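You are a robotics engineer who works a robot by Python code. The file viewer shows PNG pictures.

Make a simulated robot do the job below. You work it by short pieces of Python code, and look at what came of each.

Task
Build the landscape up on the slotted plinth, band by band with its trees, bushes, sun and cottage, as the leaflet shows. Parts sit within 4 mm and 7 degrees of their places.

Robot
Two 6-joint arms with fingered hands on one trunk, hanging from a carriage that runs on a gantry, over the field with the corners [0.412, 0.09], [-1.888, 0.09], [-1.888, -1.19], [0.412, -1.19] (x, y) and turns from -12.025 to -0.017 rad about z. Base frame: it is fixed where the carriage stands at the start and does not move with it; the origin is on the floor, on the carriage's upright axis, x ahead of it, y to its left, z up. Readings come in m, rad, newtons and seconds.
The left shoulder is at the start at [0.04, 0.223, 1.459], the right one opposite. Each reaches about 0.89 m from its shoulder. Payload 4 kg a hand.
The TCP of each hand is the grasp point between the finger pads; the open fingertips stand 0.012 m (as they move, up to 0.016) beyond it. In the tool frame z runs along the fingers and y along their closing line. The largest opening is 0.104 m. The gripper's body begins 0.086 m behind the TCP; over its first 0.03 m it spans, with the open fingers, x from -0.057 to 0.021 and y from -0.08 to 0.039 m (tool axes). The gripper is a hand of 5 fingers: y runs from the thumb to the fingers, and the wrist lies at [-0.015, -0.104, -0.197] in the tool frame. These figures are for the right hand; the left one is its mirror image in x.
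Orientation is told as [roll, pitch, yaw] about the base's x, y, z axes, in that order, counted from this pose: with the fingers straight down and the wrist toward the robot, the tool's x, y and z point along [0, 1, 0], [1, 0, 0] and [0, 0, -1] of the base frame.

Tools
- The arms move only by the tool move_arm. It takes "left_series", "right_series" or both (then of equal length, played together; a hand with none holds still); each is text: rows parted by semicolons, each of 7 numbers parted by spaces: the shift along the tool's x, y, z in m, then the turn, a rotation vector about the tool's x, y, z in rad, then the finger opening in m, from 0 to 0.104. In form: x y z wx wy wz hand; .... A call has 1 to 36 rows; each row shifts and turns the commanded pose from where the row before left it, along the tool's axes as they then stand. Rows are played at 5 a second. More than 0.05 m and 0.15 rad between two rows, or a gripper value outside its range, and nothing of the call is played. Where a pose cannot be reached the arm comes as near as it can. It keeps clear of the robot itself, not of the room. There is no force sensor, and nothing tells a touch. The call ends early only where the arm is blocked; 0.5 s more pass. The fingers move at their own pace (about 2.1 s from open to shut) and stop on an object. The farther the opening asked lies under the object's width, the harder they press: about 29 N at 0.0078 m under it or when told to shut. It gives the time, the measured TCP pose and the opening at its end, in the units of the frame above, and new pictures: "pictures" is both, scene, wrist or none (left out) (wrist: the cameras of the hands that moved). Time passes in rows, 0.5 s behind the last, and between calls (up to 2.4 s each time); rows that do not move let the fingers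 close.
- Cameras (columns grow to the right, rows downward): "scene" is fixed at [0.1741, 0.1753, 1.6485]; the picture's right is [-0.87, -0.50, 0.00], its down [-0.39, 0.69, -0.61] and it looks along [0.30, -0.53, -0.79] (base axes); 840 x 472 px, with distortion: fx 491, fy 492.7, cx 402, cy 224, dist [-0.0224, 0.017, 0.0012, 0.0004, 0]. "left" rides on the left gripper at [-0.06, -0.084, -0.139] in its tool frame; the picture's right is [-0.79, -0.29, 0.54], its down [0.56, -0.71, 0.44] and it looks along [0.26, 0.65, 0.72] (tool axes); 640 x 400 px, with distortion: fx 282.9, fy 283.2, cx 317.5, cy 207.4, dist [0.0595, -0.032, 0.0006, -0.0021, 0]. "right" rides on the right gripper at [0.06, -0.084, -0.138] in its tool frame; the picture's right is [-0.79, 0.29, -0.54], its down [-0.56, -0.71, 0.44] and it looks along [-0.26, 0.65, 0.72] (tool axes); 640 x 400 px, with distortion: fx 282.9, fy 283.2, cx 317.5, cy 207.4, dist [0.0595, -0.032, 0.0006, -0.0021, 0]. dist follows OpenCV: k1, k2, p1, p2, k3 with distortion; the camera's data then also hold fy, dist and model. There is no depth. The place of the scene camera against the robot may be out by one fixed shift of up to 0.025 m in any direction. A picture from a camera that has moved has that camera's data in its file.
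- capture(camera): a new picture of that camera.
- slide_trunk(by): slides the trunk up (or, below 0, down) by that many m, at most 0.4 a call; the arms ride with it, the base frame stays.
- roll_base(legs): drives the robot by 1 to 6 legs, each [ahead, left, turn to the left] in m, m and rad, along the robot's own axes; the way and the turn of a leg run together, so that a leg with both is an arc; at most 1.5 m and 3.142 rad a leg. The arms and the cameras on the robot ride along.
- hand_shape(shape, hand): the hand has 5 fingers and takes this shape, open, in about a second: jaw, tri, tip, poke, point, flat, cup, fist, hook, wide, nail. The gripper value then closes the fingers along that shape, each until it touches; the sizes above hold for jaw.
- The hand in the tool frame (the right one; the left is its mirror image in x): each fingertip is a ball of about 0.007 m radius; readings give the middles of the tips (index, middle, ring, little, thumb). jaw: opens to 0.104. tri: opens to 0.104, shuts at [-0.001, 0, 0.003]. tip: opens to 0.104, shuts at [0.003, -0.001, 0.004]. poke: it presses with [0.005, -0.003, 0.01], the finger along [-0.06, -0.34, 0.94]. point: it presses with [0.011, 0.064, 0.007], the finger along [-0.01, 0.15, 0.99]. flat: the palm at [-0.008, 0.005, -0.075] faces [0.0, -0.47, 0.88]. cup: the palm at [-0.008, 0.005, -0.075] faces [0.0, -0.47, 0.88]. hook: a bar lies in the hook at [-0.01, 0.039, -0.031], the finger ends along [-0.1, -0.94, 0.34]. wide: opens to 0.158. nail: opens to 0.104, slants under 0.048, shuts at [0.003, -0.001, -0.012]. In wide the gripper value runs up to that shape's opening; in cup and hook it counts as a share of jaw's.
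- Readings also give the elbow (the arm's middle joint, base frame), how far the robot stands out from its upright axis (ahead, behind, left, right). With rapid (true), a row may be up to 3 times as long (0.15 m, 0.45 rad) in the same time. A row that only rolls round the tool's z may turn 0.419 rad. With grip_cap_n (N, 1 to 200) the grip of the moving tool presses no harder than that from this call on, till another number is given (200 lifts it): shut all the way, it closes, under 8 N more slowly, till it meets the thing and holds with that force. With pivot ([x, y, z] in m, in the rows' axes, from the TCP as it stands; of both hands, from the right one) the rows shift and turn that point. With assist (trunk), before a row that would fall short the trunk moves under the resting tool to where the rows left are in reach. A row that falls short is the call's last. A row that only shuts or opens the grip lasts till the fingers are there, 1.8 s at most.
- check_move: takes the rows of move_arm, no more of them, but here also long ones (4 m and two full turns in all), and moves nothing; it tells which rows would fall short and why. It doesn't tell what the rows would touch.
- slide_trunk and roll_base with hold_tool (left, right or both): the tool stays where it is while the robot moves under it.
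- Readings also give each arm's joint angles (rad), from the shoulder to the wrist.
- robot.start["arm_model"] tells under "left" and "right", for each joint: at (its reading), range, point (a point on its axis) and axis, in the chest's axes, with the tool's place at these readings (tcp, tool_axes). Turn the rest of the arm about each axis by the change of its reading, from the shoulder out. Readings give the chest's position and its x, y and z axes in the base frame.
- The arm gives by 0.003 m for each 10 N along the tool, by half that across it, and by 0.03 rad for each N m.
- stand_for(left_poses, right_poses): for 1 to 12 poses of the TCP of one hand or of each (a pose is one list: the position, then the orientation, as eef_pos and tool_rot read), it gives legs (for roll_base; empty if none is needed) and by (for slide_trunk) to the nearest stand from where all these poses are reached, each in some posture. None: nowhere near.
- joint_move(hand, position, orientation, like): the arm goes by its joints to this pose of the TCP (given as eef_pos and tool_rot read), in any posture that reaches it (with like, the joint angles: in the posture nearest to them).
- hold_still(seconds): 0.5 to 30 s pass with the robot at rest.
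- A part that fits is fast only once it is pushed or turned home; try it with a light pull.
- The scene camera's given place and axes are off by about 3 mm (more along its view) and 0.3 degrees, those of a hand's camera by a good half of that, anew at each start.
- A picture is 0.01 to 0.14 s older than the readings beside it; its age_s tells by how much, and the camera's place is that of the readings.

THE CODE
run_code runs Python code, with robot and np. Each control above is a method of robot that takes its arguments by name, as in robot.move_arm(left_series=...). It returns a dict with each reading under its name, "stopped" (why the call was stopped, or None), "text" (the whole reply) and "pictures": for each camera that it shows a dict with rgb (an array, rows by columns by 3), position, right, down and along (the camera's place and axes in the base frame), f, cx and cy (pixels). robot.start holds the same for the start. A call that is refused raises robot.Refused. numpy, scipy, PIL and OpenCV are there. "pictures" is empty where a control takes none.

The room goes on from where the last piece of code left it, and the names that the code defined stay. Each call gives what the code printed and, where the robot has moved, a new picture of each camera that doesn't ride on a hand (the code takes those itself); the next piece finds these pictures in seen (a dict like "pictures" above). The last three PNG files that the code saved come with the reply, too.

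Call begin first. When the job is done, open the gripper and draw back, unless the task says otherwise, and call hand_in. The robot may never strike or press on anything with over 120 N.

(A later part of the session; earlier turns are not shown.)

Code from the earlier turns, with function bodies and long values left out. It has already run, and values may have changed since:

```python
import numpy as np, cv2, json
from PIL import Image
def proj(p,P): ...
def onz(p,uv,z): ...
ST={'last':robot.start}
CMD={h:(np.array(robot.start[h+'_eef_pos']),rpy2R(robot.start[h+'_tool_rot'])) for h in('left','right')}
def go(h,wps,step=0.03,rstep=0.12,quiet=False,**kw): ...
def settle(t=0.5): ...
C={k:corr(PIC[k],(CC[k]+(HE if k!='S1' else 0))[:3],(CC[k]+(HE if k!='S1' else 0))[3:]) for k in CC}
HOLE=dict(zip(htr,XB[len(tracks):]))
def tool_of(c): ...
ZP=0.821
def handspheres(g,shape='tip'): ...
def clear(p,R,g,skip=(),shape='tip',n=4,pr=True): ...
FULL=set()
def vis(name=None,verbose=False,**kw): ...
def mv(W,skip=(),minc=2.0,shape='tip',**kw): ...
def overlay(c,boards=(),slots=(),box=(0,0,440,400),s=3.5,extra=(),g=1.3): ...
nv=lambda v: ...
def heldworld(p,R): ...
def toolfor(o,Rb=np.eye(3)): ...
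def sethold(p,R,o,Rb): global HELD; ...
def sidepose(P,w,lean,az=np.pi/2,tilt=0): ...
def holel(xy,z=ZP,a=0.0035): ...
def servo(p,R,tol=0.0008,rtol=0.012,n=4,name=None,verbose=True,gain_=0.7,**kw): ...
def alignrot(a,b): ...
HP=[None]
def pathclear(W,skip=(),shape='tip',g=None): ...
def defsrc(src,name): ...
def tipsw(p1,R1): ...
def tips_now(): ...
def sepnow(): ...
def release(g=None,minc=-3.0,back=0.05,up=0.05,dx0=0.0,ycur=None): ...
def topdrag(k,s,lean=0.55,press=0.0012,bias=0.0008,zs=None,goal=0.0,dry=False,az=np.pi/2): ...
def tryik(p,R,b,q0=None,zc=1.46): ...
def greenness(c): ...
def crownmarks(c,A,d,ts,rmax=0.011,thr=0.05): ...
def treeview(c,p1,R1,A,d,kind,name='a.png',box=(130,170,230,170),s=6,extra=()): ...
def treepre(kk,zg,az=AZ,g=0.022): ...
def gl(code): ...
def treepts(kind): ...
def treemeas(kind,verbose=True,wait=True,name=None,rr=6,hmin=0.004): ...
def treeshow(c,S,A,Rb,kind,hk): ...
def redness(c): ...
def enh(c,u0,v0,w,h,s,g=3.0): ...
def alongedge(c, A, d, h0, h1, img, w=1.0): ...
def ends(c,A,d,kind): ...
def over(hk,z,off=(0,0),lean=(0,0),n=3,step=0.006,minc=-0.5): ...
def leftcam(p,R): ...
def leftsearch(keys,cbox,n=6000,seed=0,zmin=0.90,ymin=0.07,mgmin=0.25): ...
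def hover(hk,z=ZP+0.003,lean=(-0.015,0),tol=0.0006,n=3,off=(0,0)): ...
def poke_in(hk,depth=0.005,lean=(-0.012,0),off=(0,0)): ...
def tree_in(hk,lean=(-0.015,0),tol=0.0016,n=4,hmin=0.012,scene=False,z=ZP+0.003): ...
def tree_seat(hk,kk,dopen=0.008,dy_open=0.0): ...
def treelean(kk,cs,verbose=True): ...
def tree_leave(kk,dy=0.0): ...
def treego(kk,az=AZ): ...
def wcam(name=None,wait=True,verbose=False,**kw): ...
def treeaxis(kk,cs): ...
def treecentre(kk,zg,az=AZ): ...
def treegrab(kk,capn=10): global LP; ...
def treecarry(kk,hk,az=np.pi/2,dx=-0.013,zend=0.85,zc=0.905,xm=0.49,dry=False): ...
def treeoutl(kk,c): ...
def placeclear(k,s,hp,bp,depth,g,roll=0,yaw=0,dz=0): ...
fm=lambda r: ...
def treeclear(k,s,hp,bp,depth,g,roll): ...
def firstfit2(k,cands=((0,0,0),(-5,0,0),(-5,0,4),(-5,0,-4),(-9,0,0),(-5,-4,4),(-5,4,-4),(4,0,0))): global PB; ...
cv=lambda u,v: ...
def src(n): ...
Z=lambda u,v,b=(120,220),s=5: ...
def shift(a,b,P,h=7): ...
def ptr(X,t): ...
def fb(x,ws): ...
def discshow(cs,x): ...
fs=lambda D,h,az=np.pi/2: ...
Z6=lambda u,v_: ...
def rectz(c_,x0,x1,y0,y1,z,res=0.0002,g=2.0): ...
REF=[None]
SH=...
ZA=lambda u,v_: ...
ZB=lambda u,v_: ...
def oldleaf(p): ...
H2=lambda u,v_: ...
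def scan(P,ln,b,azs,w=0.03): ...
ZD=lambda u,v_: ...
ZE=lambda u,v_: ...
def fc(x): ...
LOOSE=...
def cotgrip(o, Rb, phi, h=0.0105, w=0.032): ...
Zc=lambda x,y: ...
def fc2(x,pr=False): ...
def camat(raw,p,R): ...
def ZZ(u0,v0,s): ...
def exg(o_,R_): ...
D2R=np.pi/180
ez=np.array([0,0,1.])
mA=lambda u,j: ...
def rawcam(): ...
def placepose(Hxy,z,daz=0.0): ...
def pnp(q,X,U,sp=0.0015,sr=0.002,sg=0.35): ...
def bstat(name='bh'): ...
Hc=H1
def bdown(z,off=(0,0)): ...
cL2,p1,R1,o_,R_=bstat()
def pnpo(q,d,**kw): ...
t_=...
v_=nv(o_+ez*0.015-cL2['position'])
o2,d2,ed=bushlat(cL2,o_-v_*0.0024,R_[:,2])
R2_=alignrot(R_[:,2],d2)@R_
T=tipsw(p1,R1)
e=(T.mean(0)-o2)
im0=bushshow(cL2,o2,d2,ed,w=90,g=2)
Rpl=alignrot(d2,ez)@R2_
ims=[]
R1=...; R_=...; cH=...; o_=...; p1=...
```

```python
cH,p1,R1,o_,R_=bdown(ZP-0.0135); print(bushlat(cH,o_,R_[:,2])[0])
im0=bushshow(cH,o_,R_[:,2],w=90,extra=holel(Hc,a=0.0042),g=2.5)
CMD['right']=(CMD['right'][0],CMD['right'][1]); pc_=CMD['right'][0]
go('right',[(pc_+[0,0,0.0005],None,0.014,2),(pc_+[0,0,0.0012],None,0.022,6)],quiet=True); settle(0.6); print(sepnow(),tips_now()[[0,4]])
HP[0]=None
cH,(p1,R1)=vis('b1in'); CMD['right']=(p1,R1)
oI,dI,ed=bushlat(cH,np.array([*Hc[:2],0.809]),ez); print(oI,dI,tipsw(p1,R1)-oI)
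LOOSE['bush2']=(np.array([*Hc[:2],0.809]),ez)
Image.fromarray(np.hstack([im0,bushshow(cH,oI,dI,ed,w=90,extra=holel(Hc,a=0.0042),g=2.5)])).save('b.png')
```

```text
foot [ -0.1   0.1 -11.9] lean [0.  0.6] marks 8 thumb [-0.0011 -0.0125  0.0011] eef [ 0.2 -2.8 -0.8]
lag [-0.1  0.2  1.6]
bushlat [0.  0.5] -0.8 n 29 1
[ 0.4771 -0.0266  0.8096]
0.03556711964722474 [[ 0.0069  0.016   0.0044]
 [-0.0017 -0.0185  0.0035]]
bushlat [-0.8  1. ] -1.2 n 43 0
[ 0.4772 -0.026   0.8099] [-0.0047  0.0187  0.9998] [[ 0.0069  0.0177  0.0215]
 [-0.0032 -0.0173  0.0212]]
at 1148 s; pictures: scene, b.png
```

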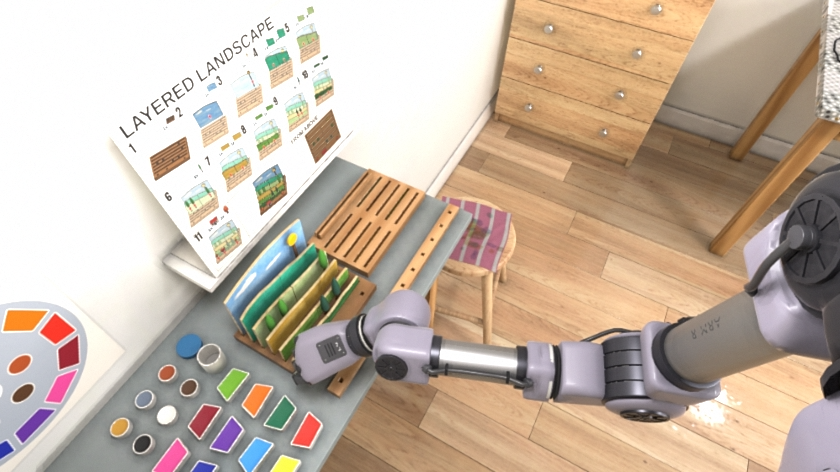

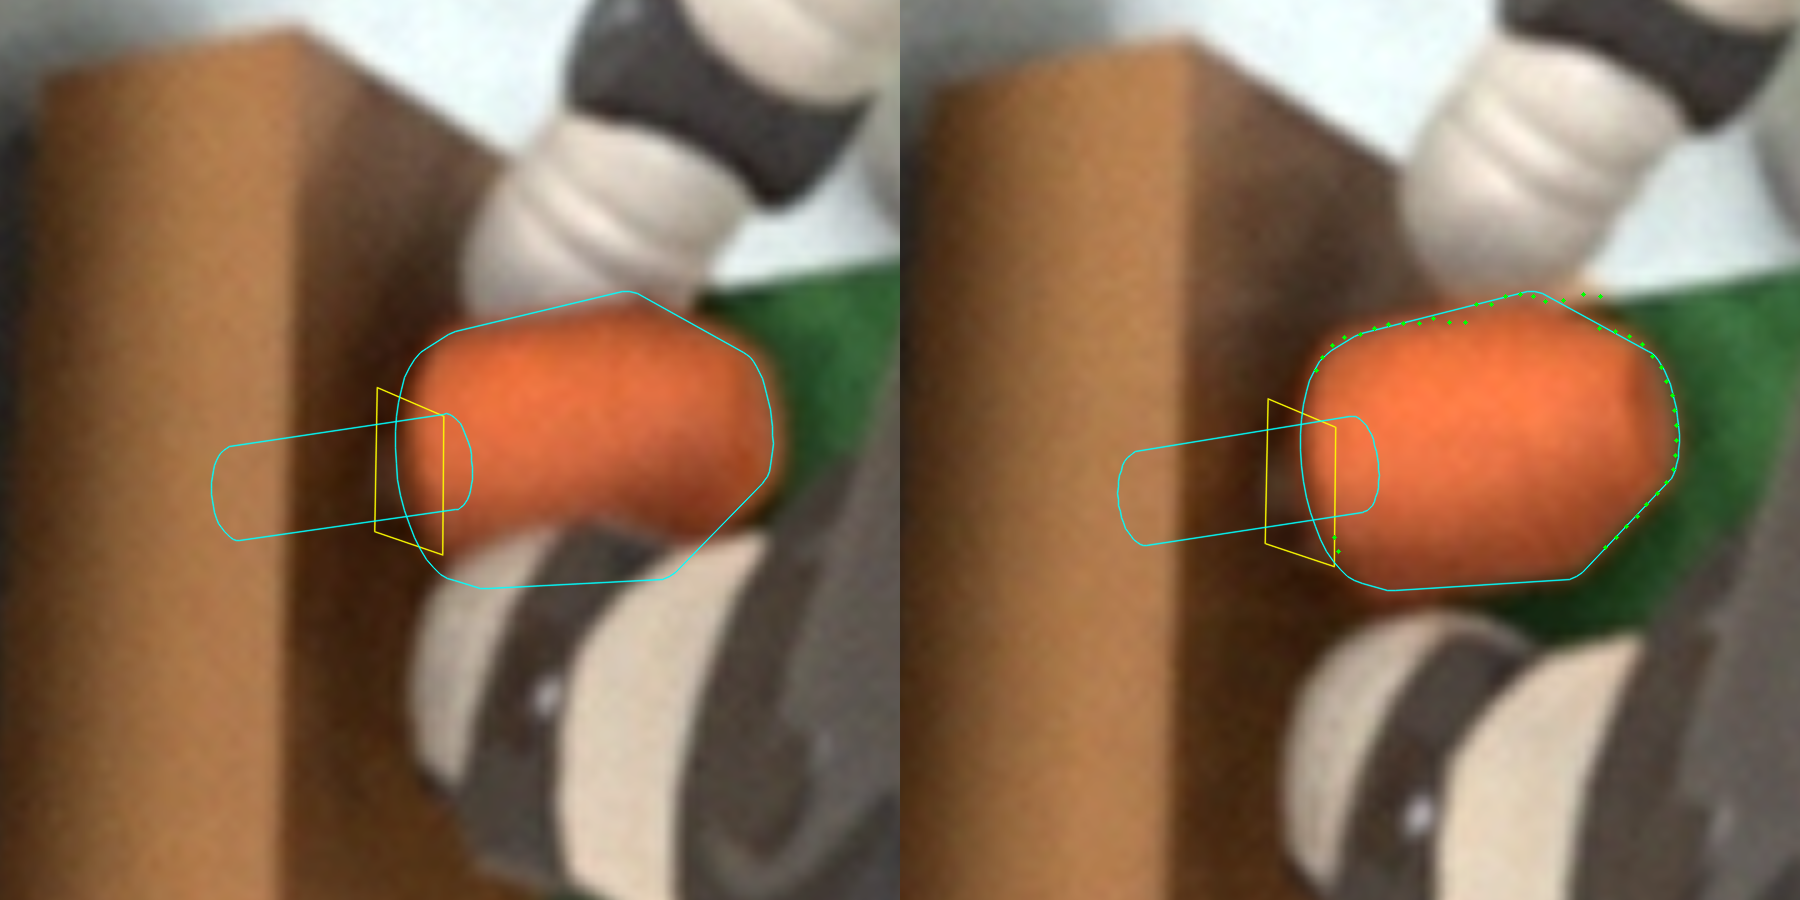

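```python
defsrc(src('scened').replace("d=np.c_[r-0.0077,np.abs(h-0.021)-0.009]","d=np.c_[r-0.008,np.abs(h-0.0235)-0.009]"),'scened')
FULL.add('b1') if isinstance(FULL,set) else FULL.append('b1')
REF[0]=None
mv([(p1+[-0.004,-0.001,0.006],None,None,1),(p1+[-0.02,-0.005,0.03],None,None),(p1+[-0.04,-0.02,0.06],None,0.024)],minc=0,step=0.008)
B1=np.array([0.4524,-0.1083,0.809])
mv([sidepose(B1+[-0.012,-0.004,0.055],0.015,20*D2R,az=80*D2R)+(None,3)],minc=5,step=0.02)
qB=rawcam(); C['b1B']=qB
mv([sidepose(B1+[-0.015,-0.02,0.075],0.015,10*D2R,az=40*D2R)+(None,),sidepose(B1+[-0.01,-0.025,0.06],0.015,0,az=0)+(None,3)],minc=5,step=0.02)
qA=rawcam(); C['b1A']=qA
rows=[]
for cq in (qB,qA):
    ims=[]
    for s in [HOLE['b2']]+SH[::-1]:
        u=proj(cq,s)[0]; ims.append(overlay(cq,box=(int(u[0])-14,int(u[1])-14,28,28),s=14,extra=holel(s,z=s[2],a=0.0042),g=1.6))
    rows.append(np.hstack(ims))
Image.fromarray(np.vstack(rows)).save('b.png')
o1,d1=LOOSE['bush1']; o1=B1-d1*0.023
Image.fromarray(np.hstack([bushshow(qB,o1,d1,w=90),bushshow(qA,o1,d1,w=90)])).save('c.png')
```

```text
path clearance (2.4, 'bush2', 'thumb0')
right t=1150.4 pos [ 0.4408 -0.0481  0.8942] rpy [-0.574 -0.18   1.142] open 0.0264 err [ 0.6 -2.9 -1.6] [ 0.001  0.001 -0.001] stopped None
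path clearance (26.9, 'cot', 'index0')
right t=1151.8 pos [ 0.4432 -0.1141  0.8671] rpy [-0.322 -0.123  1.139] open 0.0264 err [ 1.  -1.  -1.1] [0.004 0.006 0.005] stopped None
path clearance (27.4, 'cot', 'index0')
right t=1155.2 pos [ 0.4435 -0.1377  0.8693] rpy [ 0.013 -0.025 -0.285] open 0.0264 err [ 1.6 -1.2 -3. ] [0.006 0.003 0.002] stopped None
at 1156 s; pictures: scene, b.png, c.png
```

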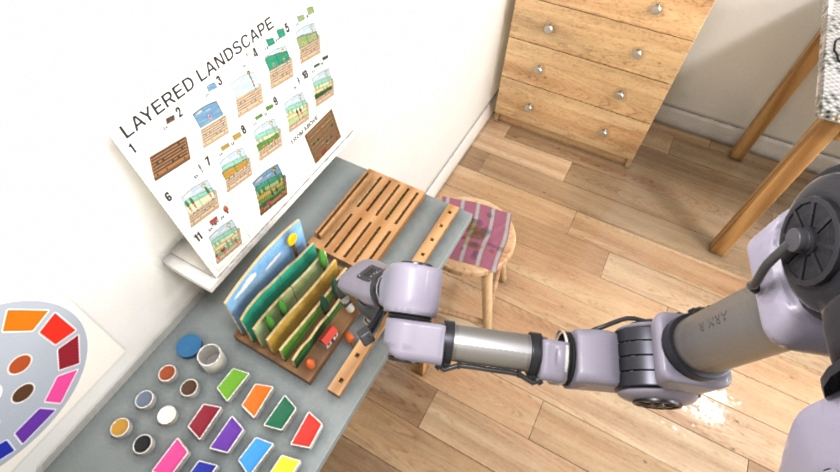

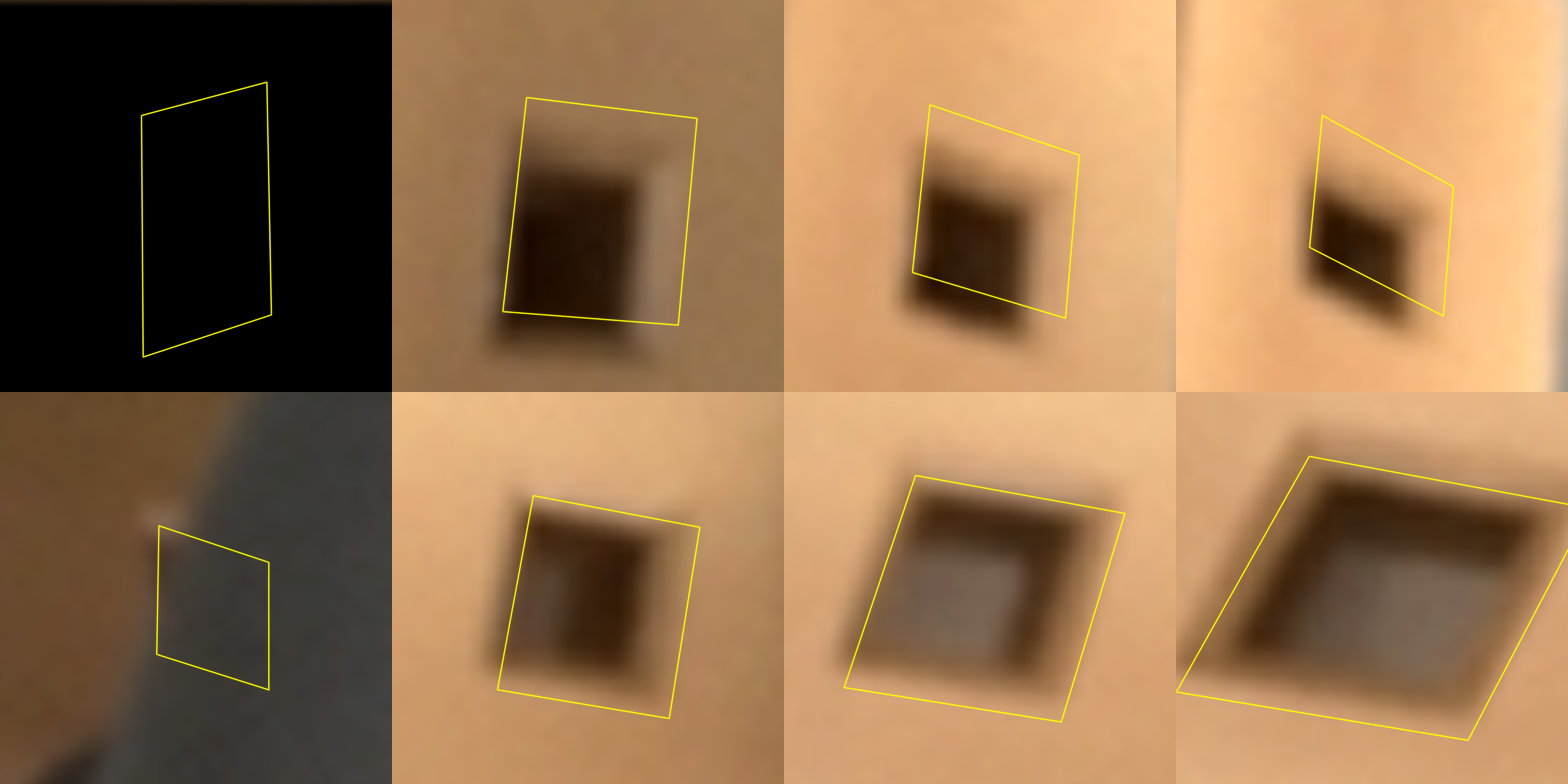

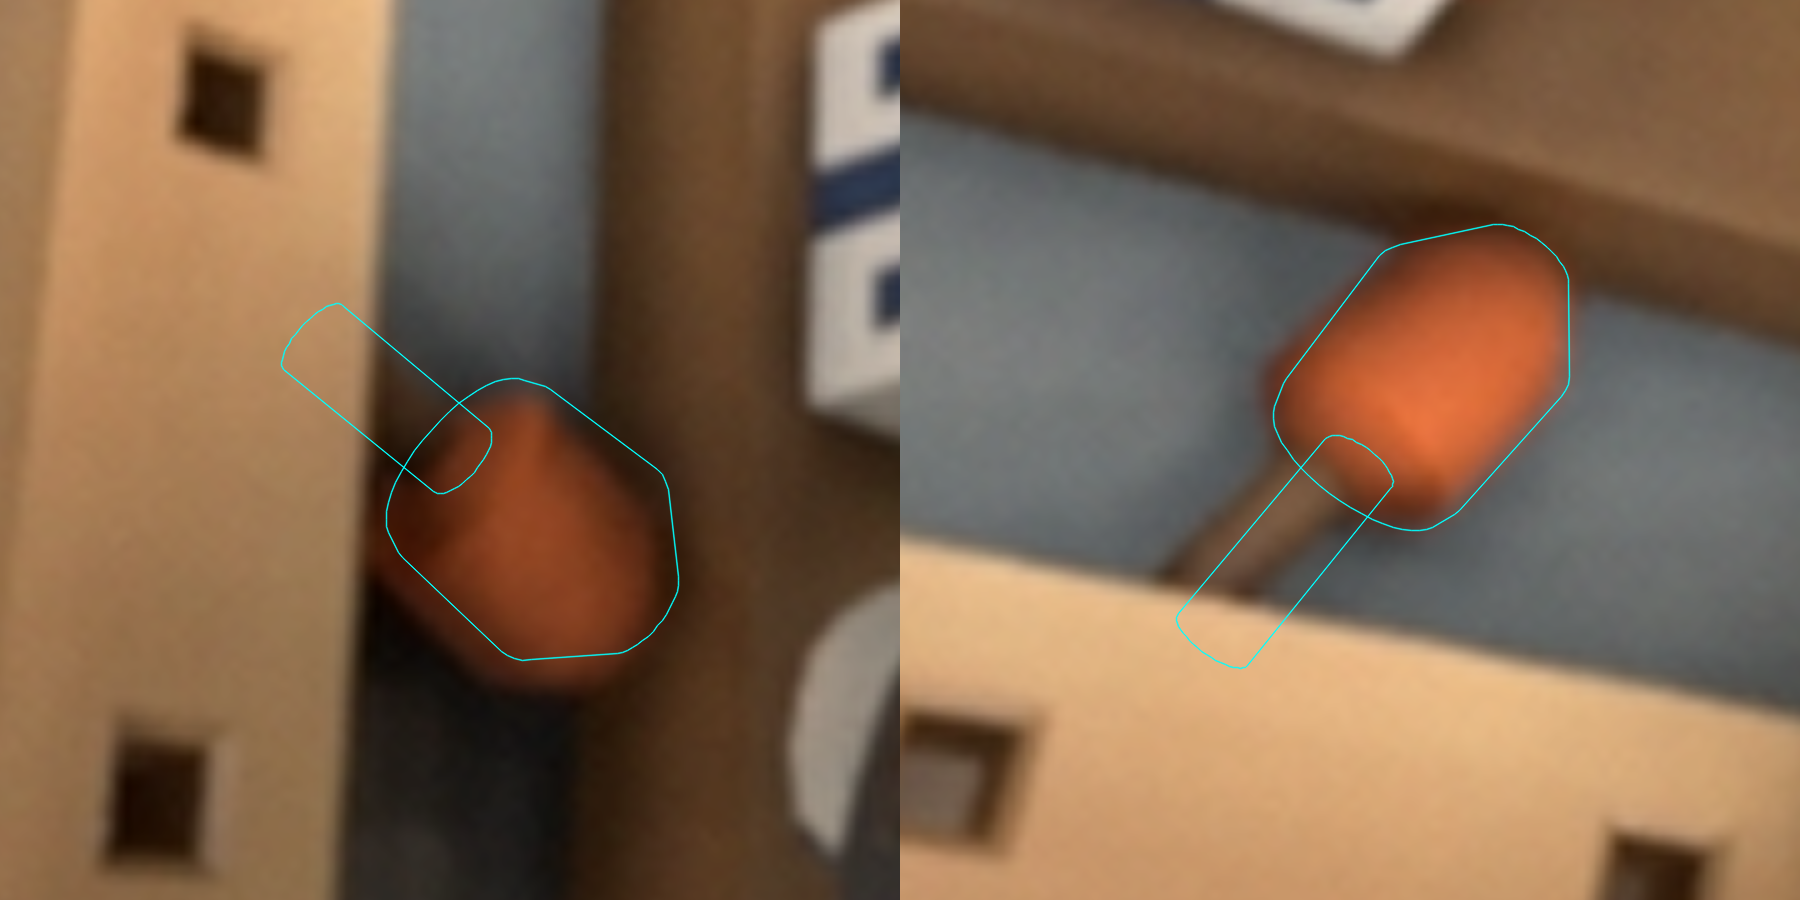

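```python
qB2=pnpo(qB,[(SH[2],(-1.0,2.6)),(SH[1],(-0.9,2.6)),(SH[0],(-0.7,2.6))])
qA2=pnpo(qA,[(SH[2],(-0.8,-0.9)),(SH[1],(-0.5,-0.8)),(SH[0],(-0.3,-1.2)),(HOLE['b2'],(-0.9,-1.0))])
def behindstrip(cq):
    def m(u,j):
        P_=onz(cq,u,0.817); return P_[0]<0.4335
    return m
o1f,d1f,cc,eds=bushfit([qB2,qA2],o1,d1,so=(0.003,0.003,0.002),sd=0.15,sc=0.0003,masks=[behindstrip(qB2),behindstrip(qA2)])
print('crown',o1f+d1f*0.022,np.degrees(np.arctan2(d1f[1],d1f[0])))
Image.fromarray(np.hstack([bushshow(cc[0],o1f,d1f,eds[0],w=90,g=2),bushshow(cc[1],o1f,d1f,eds[1],w=90,g=2)])).save('c.png')
Zb=ZZ(int(proj(qB,o1+d1*0.015)[0][0])-45,int(proj(qB,o1+d1*0.015)[0][1])-45,10)
print('strip back',[onz(qB2,Zb(*uv),0.817) for uv in ((395,20),(372,400),(340,880))],'plinth foot',[onz(qB2,Zb(*uv),0.801) for uv in ((605,20),(592,400),(570,880))])
LOOSE['bush1']=(o1f,d1f)
```

```text
pnp corr [ 0.7 -1.6 -0.6  0.7  0.1  0. ] res [ 0.02  0.06  0.04 -0.03 -0.05 -0.11] tool shift [-0.6  1.2  1.5] sd [0.4 0.4 0.6]
pnp corr [ 0.5  0.3 -0.5 -0.6  0.5  0.3] res [ 0.07 -0.12 -0.09 -0.24 -0.03  0.13  0.11  0.3 ] tool shift [-0.6 -0.4  0.5] sd [0.4 0.4 0.3]
bushfit o [ 0.4328 -0.0959  0.806 ] d [ 0.843  -0.5345  0.0601] cam [-0.   0.3 -0.1 -0.2 -0.2 -0.2] n [(44, 3), (51, 8)] rms [0.5, 0.56]
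crown [ 0.4514 -0.1077  0.8074] -32.37686570827069
strip back [array([ 0.4309, -0.0758,  0.817 ]), array([ 0.4312, -0.1032,  0.817 ]), array([ 0.4314, -0.1332,  0.817 ])] plinth foot [array([ 0.4651, -0.0602,  0.801 ]), array([ 0.465 , -0.0932,  0.801 ]), array([ 0.4645, -0.1291,  0.801 ])]
at 1156 s; pictures: c.png
```

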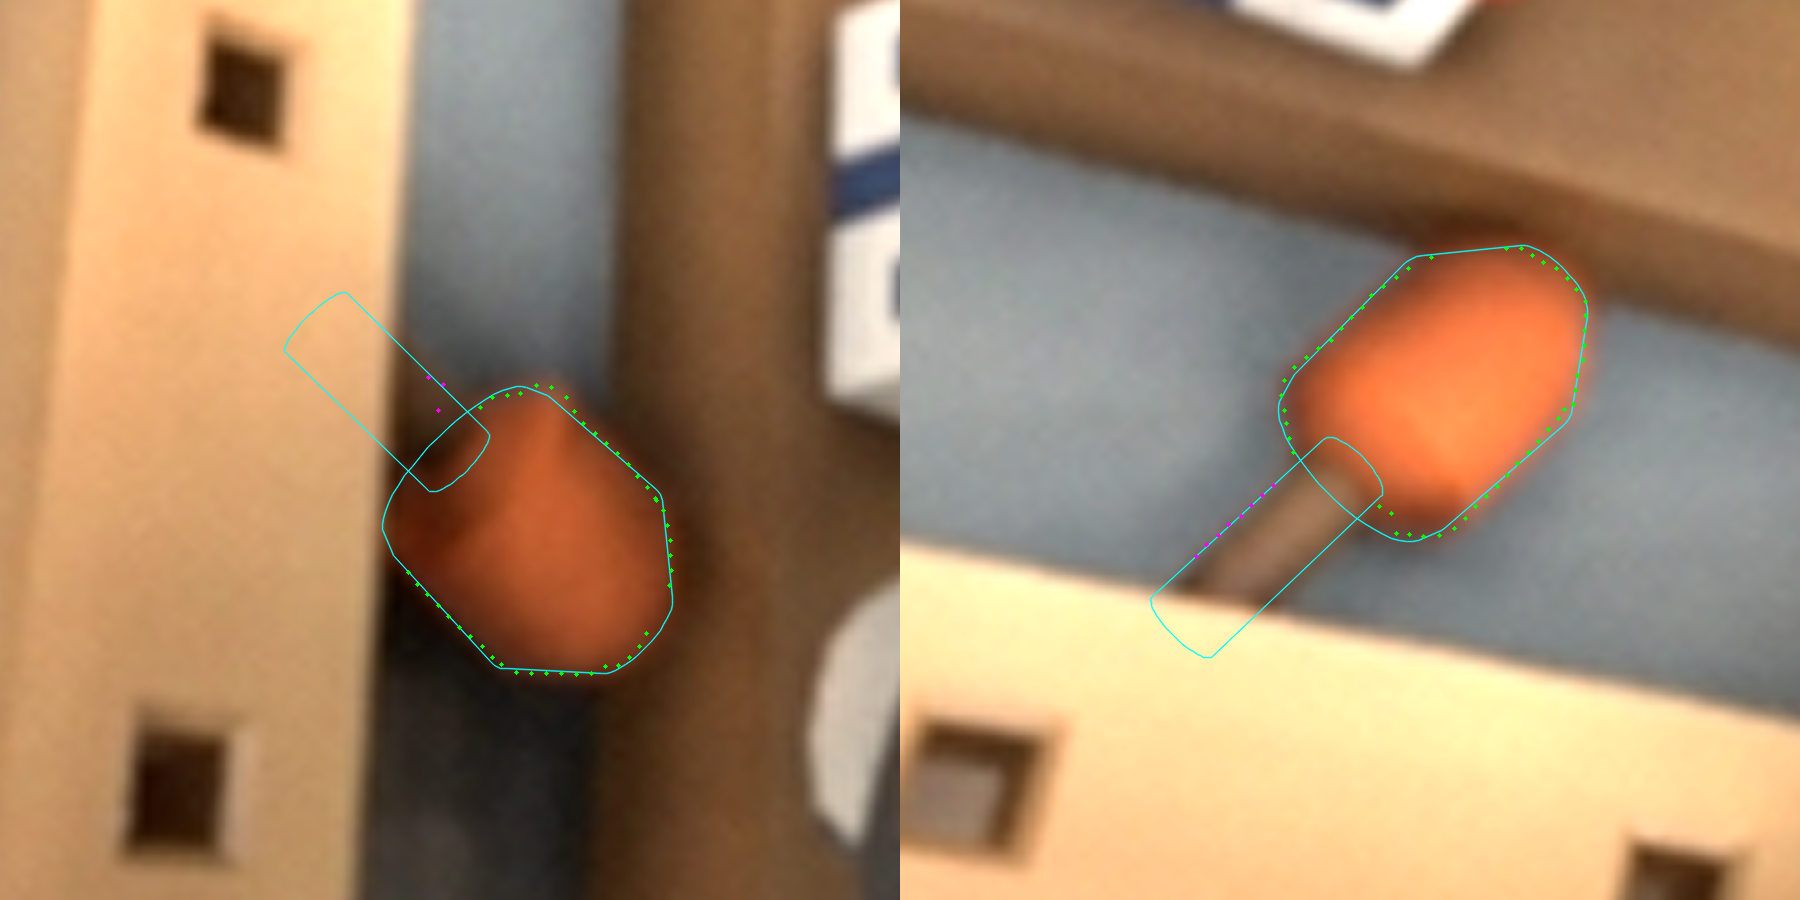

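```python
ZT=0.8012
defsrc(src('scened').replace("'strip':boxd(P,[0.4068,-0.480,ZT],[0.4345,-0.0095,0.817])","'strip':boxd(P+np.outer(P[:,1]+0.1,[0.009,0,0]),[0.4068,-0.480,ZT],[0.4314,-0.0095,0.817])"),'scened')
d1h=nv([d1f[0],d1f[1],0]); ax0=np.array([0.4514,-0.1077,0.8095])-d1h*0.022
res=[]
for az in (58,62,66,70,74,78):
  for ln in (5,10,15,20,25,30):
    for h in (0.019,0.020,0.021,0.022):
        p_,R_=sidepose(ax0+d1h*h,0.014,ln*D2R,az=az*D2R)
        cl=min(min(clear(p_+[0,0,dz],R_,0.0195,skip=('bush1','table'),pr=False)[0] for dz in (0,0.006)),clear(p_,R_,0.011,skip=('bush1','table'),pr=False)[0])
        res.append((cl[0],az,ln,h,cl[1:]))
for az in (58,62,66,70,74,78):
    print(sorted([r for r in res if r[1]==az],reverse=True)[:3])
```

```text
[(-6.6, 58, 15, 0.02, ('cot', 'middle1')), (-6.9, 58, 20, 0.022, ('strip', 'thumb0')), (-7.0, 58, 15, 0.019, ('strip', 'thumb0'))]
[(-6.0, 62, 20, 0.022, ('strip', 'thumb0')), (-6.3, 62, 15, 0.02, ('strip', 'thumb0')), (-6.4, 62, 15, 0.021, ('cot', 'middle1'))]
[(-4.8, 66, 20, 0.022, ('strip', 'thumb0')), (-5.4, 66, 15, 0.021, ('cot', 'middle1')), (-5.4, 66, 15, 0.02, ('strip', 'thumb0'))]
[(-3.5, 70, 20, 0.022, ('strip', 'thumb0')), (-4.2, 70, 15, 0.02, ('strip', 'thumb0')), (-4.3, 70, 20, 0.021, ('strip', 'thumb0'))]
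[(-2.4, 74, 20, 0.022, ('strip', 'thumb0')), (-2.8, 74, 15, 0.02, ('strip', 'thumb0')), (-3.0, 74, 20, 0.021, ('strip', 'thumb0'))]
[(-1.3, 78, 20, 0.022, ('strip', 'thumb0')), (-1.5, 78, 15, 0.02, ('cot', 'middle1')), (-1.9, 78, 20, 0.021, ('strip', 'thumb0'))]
at 1156 s; pictures: none, as the robot has not moved
```

```python
res=[]
for az in (78,82,86,90,-122,-116,-110,-104,-98):
  for ln in ((10,14,17,20,23,26) if az>0 else (-30,-25,-20,-15,-10,-5,0)):
    for h in (0.020,0.021,0.022,0.023):
        p_,R_=sidepose(ax0+d1h*h+[0,0,0.0005],0.014,ln*D2R,az=az*D2R)
        cl=min(clear(p_,R_,0.021,skip=('bush1','table'),pr=False)[0],clear(p_,R_,0.011,skip=('bush1','table'),pr=False)[0])
        res.append((cl[0],az,ln,h,cl[1:]))
for az in (78,82,86,90,-122,-116,-110,-104,-98):
    print(sorted([r for r in res if r[1]==az],reverse=True)[:3])
for g in (0.021,0.011):
    p_,R_=sidepose(ax0+d1h*0.022+[0,0,0.0005],0.014,20*D2R,az=82*D2R); clear(p_,R_,g,skip=('bush1',),n=6)
    S_,r_,N_=handspheres(g); print(np.round((p_+S_@R_.T)[[0,5,11,18,23,29]],4))
```

```text
[(-1.0, 78, 20, 0.023, ('plinth', 'index0')), (-1.2, 78, 17, 0.022, ('cot', 'middle1')), (-1.2, 78, 17, 0.021, ('strip', 'thumb0'))]
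[(0.2, 82, 20, 0.023, ('plinth', 'index0')), (0.1, 82, 17, 0.022, ('cot', 'middle1')), (0.1, 82, 17, 0.021, ('strip', 'thumb0'))]
[(1.6, 86, 20, 0.022, ('strip', 'thumb0')), (1.4, 86, 23, 0.023, ('plinth', 'index0')), (1.4, 86, 20, 0.023, ('plinth', 'index0'))]
[(2.6, 90, 23, 0.023, ('plinth', 'index0')), (2.5, 90, 23, 0.022, ('strip', 'thumb0')), (2.4, 90, 20, 0.021, ('cot', 'ring1'))]
[(-6.7, -122, -30, 0.02, ('plinth', 'thumb0')), (-7.2, -122, -25, 0.02, ('plinth', 'thumb0')), (-7.6, -122, -30, 0.021, ('plinth', 'thumb0'))]
[(-5.1, -116, -25, 0.02, ('plinth', 'thumb0')), (-5.8, -116, -20, 0.02, ('plinth', 'thumb0')), (-5.9, -116, -30, 0.021, ('plinth', 'thumb0'))]
[(-3.4, -110, -20, 0.02, ('plinth', 'thumb0')), (-3.4, -110, -25, 0.02, ('plinth', 'thumb0')), (-4.0, -110, -30, 0.02, ('strip', 'index0'))]
[(-1.5, -104, -20, 0.02, ('plinth', 'thumb0')), (-1.6, -104, -25, 0.02, ('strip', 'index0')), (-1.8, -104, -15, 0.02, ('plinth', 'thumb0'))]
[(0.5, -98, -25, 0.02, ('plinth', 'thumb0')), (0.4, -98, -15, 0.02, ('plinth', 'thumb0')), (0.4, -98, -20, 0.02, ('plinth', 'thumb0'))]
[(-0.8, 'table', 'thumb0'), (0.0, 'strip', 'thumb0'), (1.0, 'plinth', 'index0'), (1.9, 'cot', 'middle1'), (17.2, 'd2', 'little1'), (19.0, 'dgL', 'ring1')]
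[[ 0.4555 -0.0904  0.8104]
 [ 0.4539 -0.0818  0.823 ]
 [ 0.4466 -0.0741  0.8477]
 [ 0.4466 -0.1267  0.8086]
 [ 0.4365 -0.1351  0.8251]
 [ 0.4203 -0.1412  0.8544]]
[(-0.0, 'table', 'thumb0'), (1.9, 'cot', 'middle1'), (2.5, 'strip', 'thumb0'), (2.7, 'plinth', 'index0'), (17.2, 'd2', 'little1'), (19.0, 'dgL', 'ring1')]
[[ 0.4538 -0.0943  0.8099]
 [ 0.4519 -0.0863  0.8224]
 [ 0.4451 -0.0774  0.8472]
 [ 0.449  -0.121   0.8094]
 [ 0.4389 -0.1295  0.8258]
 [ 0.4218 -0.1377  0.8549]]
at 1156 s; pictures: none, as the robot has not moved
```

```python
setref(qB2,[SH[0],SH[1],SH[2],[0.4063,-0.0098,0.817],[0.4299,-0.0095,0.817]])
PG=ax0+d1h*0.022+[0,0,0.0005]; pk,Rk=sidepose(PG,0.014,20*D2R,az=84*D2R)
mv([sidepose(B1+[-0.015,-0.02,0.07],0.015,10*D2R,az=40*D2R)+(None,),(pk+[-0.005,0,0.045],Rk,0.0215,3)],minc=5,step=0.02,quiet=True)
c_,(p1,R1)=vis(verbose=True); CMD['right']=(p1,R1); print((p1-pk)*1000)
print(pathclear([(pk+[0,0,0.018],Rk)]))
cK=servo(pk+[0,0,0.018],Rk,tol=0.0007,n=3,step=0.008); p1,R1=tool_of(cK); print(cK.get('ny'),sepnow(),tipsw(p1,R1))
Image.fromarray(bushshow(cK,o1f,d1f,w=120,s=8,extra=[tipsw(p1,R1)]+holel(SH[1],z=0.817,a=0.0042)+holel(SH[2],z=0.817,a=0.0042),g=2)).save('c.png')
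```

```text
path clearance (17.3, 'cot', 'index0')
loc: no marks
locref 5 [1.0, 0.99, 0.99, 0.98, 0.97] corr [ 0.5 -1.9 -0.4  1.5 -0.9 -0.1] rms 0.12
[-5.5598  0.1765 45.211 ]
(4.3, 'plinth', 'index0')
 servo 0 err mm [ 0.4  0.4 -1.7] mrad [-1.4 -2.1  4.6]
 servo 1 err mm [ 1.6 -0.1 -0.6] mrad [-1.5 -0.4  5.4]
 servo 2 err mm [ 0.   0.1 -0. ] mrad [-1.4 -0.7  4.8]
4 0.03578393494293214 [[ 0.4541 -0.0902  0.8283]
 [ 0.4471 -0.1253  0.8266]]
at 1163 s; pictures: scene, c.png
```

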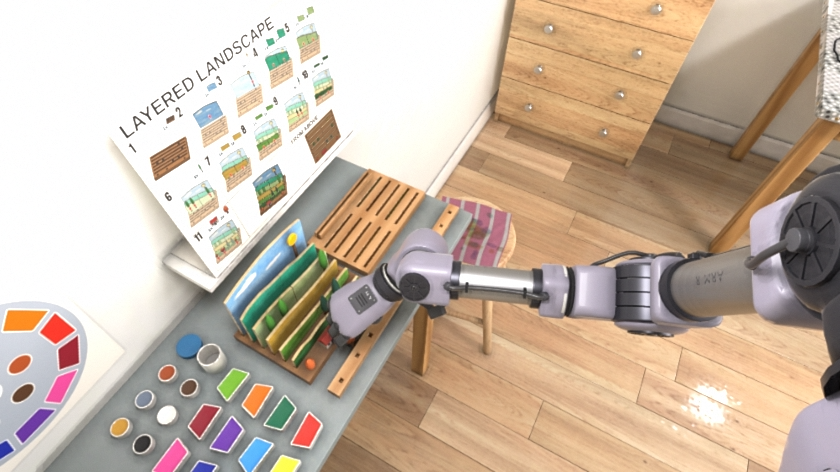

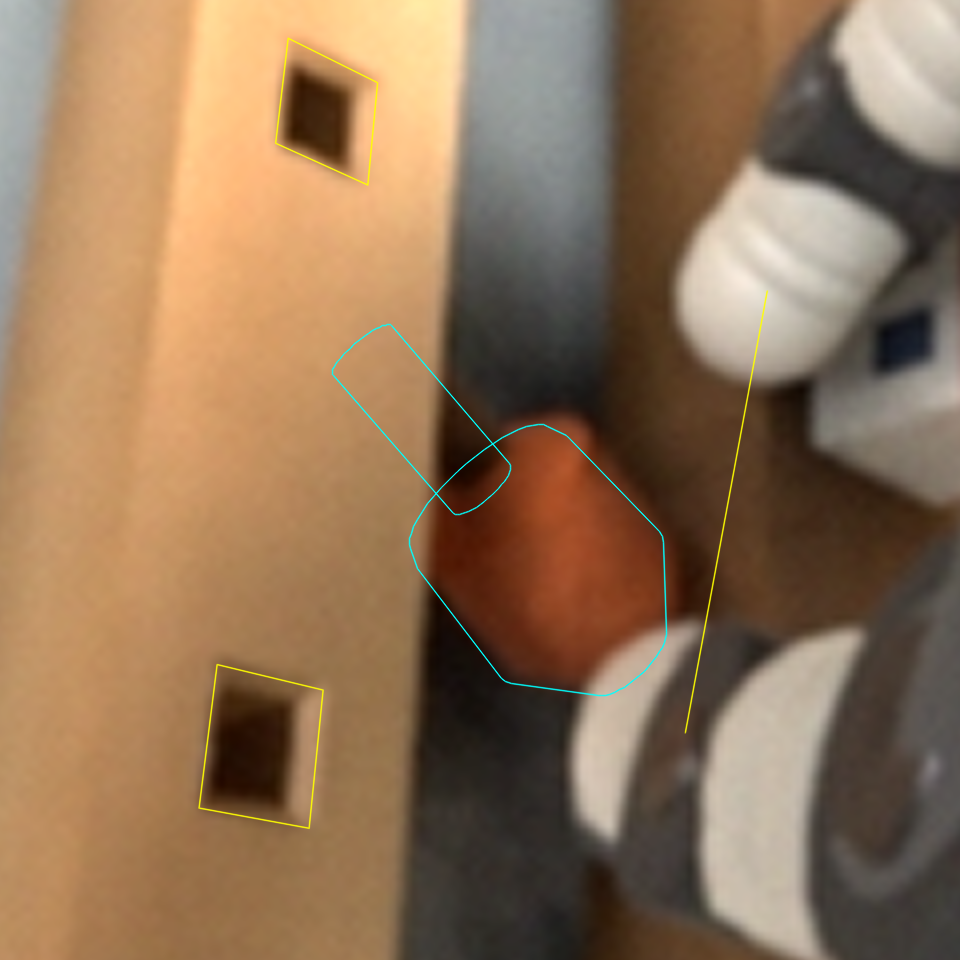

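```python
tm=tipmask(cK); bs=behindstrip(cK)
o1g,d1g,cc,eds=bushfit([qB2,qA2,cK],o1f+[0,0,0.001],d1f,so=(0.003,0.003,0.002),sd=0.08,sc=0.0004,masks=[behindstrip(qB2),behindstrip(qA2),lambda u,j:tm(u,j) or bs(u,j)],extra=lambda o,d:[((o+d*0.022)[2]-0.8088)/0.0004])
print('crown',o1g+d1g*0.022,np.degrees(np.arctan2(d1g[1],d1g[0]))); LOOSE['bush1']=(o1g,d1g)
PG=o1g+d1g*0.0218; PG[2]=0.8103; pk,Rk=sidepose(PG,0.014,20*D2R,az=84*D2R); print(PG)
clear(pk,Rk,0.021,n=6)
ims=[]
for dz in (0.008,0.0005):
    c_,(p1,R1)=vis(); CMD['right']=(p1,R1)
    go('right',[(pk+[0,0,dz],Rk,None,4)],step=0.003,quiet=True); cK,(p1,R1)=vis(); print('err',np.round((p1-pk-[0,0,dz])*1000,1),cK.get('ny'),tips_now()[[0,4]])
    ims.append(bushshow(cK,o1g,d1g,w=110,s=8,extra=[tipsw(p1,R1)]+holel(SH[1],z=0.817,a=0.0042)+holel(SH[2],z=0.817,a=0.0042),g=2))
    if np.linalg.norm(p1-pk-[0,0,dz])>0.002: break
Image.fromarray(np.hstack(ims)).save('c.png')
```

```text
bushfit o [ 0.4324 -0.0958  0.8066] d [ 0.8423 -0.5343  0.0715] cam [ 0.2  0.  -0.1 -0.1 -0.1 -0.4  0.   0.2 -0. ] n [(42, 3), (50, 8), (30, 2)] rms [0.5, 0.62, 0.56]
crown [ 0.4509 -0.1076  0.8082] -32.38612424902237
[ 0.4507 -0.1075  0.8103]
[(-0.5, 'table', 'thumb0'), (0.4, 'strip', 'thumb0'), (1.9, 'bush1', 'index0'), (2.3, 'cot', 'ring1'), (2.3, 'plinth', 'index0'), (18.5, 'd2', 'little1')]
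err [-0.7 -0.5  1. ] 5 [[ 0.0072  0.0166  0.0039]
 [ 0.0008 -0.0186  0.0032]]
err [0.4 0.5 0.8] 5 [[ 0.0072  0.0166  0.0039]
 [-0.0003 -0.0181  0.0032]]
at 1168 s; pictures: scene, c.png
```

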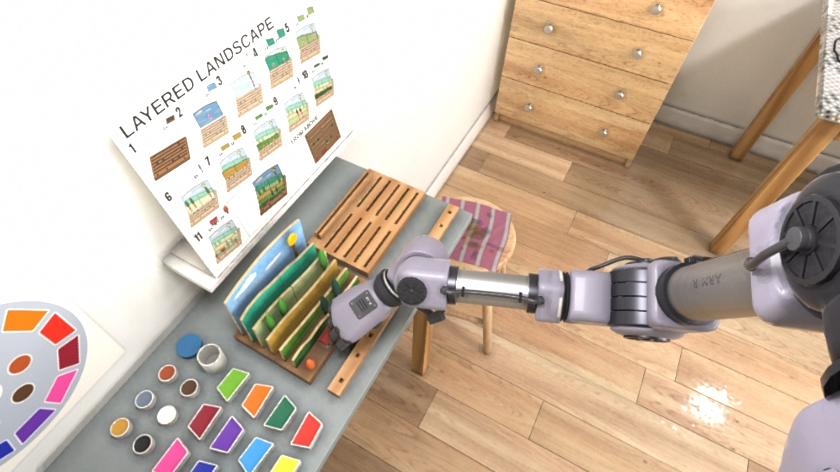

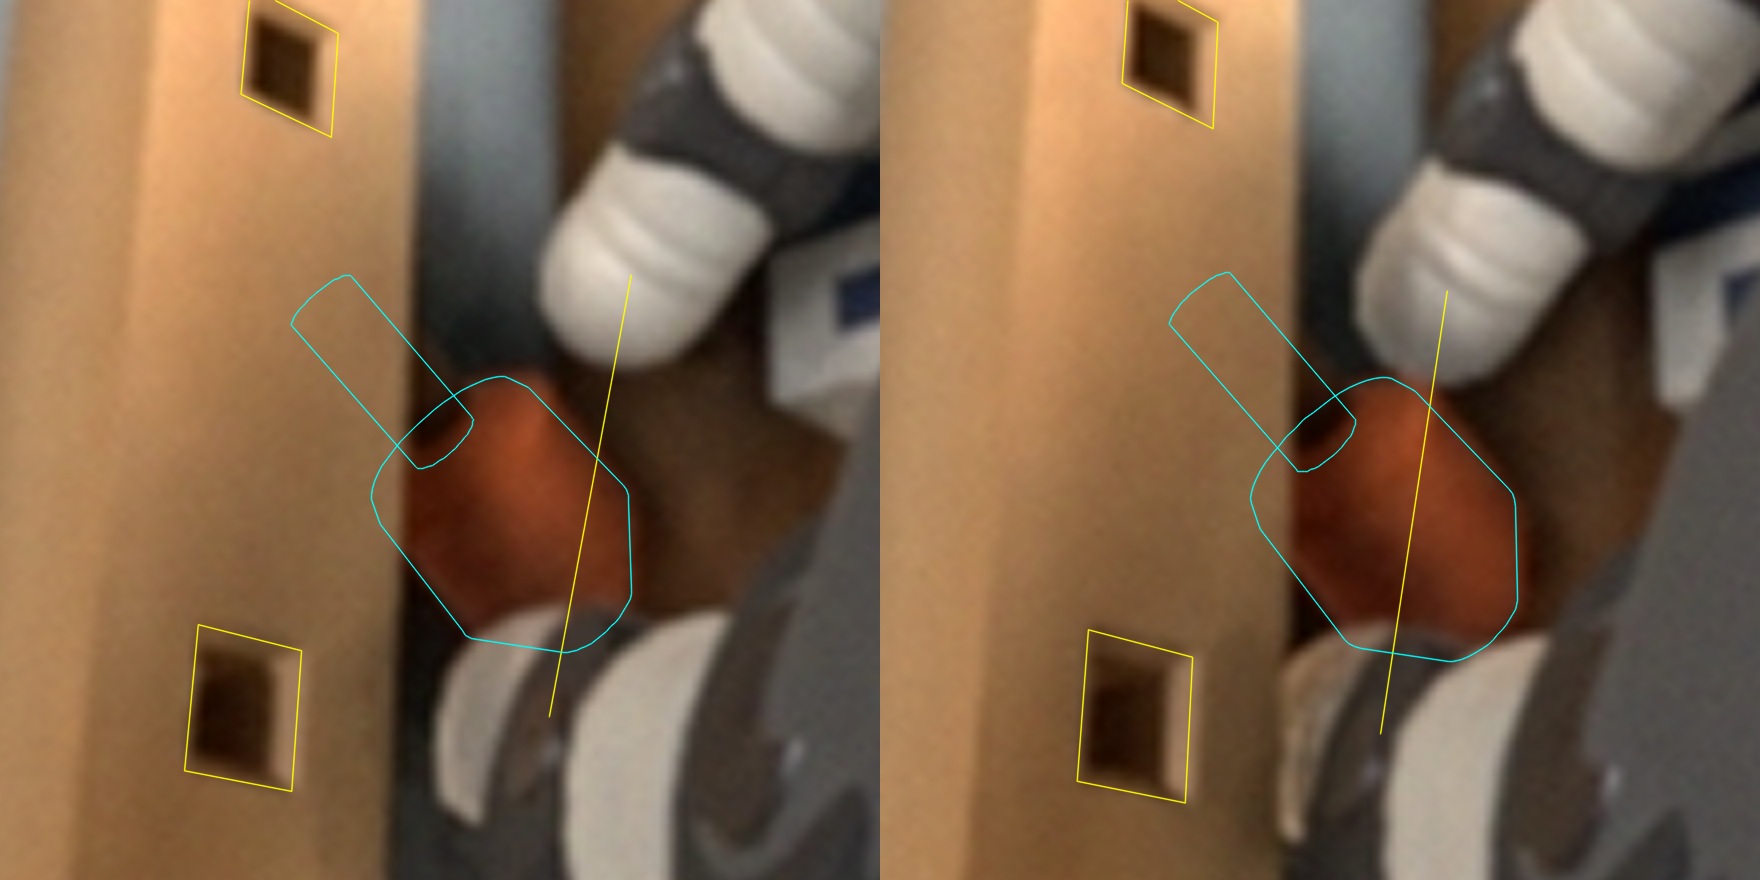

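```python
CMD['right']=(p1,R1)
go('right',[(p1+[0.0002,-0.0003,-0.001],R1,None,3)],quiet=True)
cK0,(p1,R1)=vis(); print((p1-pk)*1000,tipsw(p1,R1))
go('right',[(None,None,0.004,9)],quiet=True,grip_cap_n=12); settle(0.8)
cK,(p1,R1)=vis(); print(sepnow(),ST['last']['right_opening'],tipsw(p1,R1))
Image.fromarray(np.hstack([bushshow(cK0,o1g,d1g,w=110,s=8,g=2),bushshow(cK,o1g,d1g,w=110,s=8,extra=[tipsw(p1,R1)],g=2)])).save('c.png')
```

```text
[0.5413 0.1265 1.0123] [[ 0.4541 -0.09    0.8116]
 [ 0.448  -0.1249  0.8103]]
0.027849596047339716 0.0103 [[ 0.4535 -0.096   0.8105]
 [ 0.4495 -0.1235  0.8098]]
at 1172 s; pictures: scene, c.png
```

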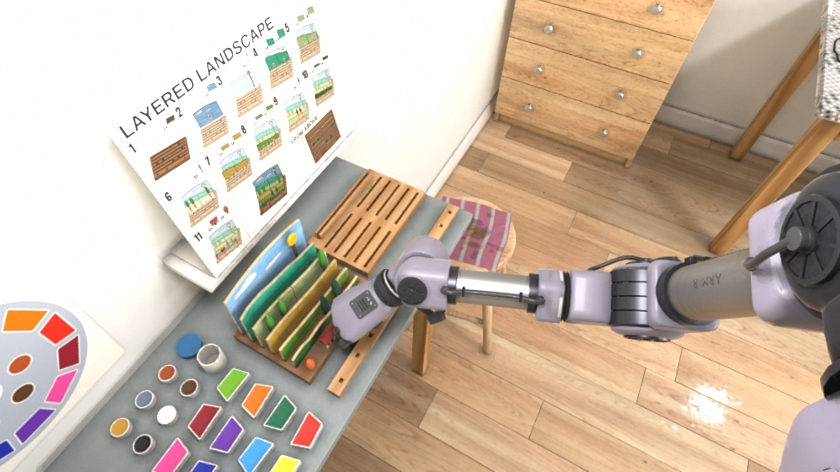

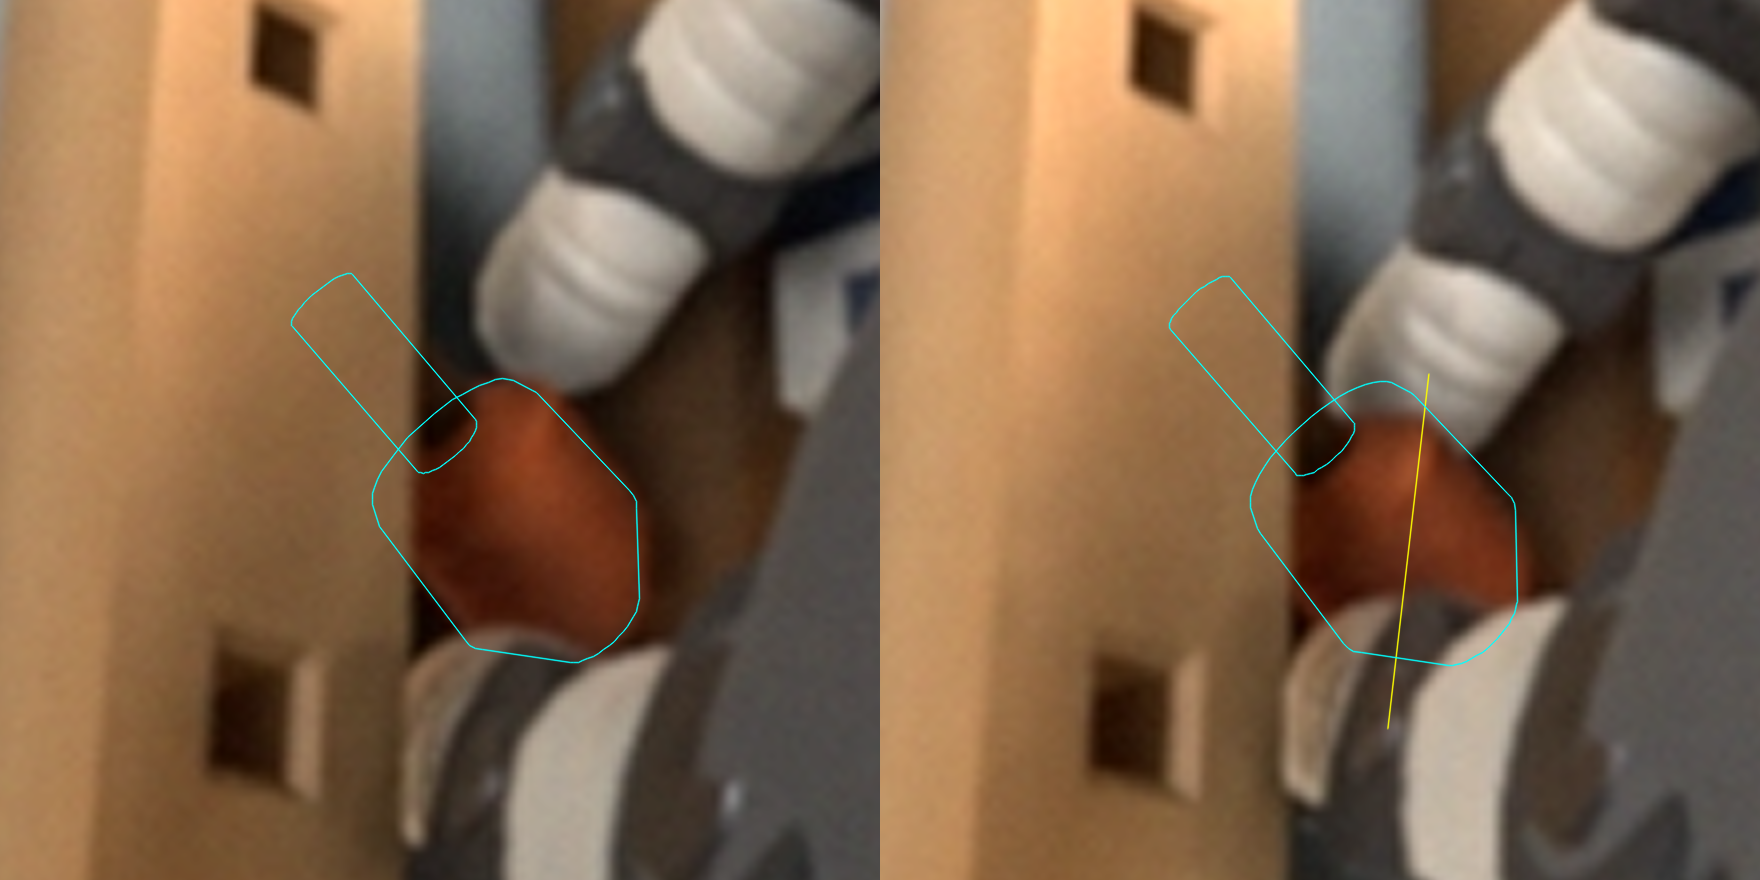

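```python
sethold(p1,R1,o1g+[0,-0.002,0],alignrot(ez,d1g)); pk1=p1.copy()
CMD['right']=(p1,R1)
go('right',[(p1+[0,0,0.004],R1,None,4)],step=0.0012,quiet=True)
cK1,(p2,R2)=vis(); print((p2-p1)*1000,sepnow(),ST['last']['right_opening'],tips_now()[[0,4]])
o_,R_=heldworld(p2,R2); ims=[bushshow(cK1,o_,R_[:,2],w=110,s=8,g=2)]
if sepnow()>0.022:
    go('right',[(p1+[0,0,0.012],R1,None,1),(p1+[-0.002,0,0.026],R1,None,4)],step=0.003,quiet=True)
    cK2,(p2,R2)=vis(); print((p2-p1)*1000,sepnow(),ST['last']['right_opening'],tips_now()[[0,4]])
    o_,R_=heldworld(p2,R2); ims.append(bushshow(cK2,o_,R_[:,2],w=110,s=8,extra=[tipsw(p2,R2)],g=2))
Image.fromarray(np.hstack(ims)).save('c.png')
```

```text
[-0.2076 -0.1574  0.8385] 0.027849596047339716 0.0102 [[ 0.0058  0.011   0.0042]
 [-0.001  -0.016   0.0036]]
[-2.7139  0.2528 24.3118] 0.01917706964058899 0.0046 [[ 0.0052  0.0081  0.0037]
 [-0.0002 -0.0103  0.0035]]
at 1176 s; pictures: scene, c.png
```

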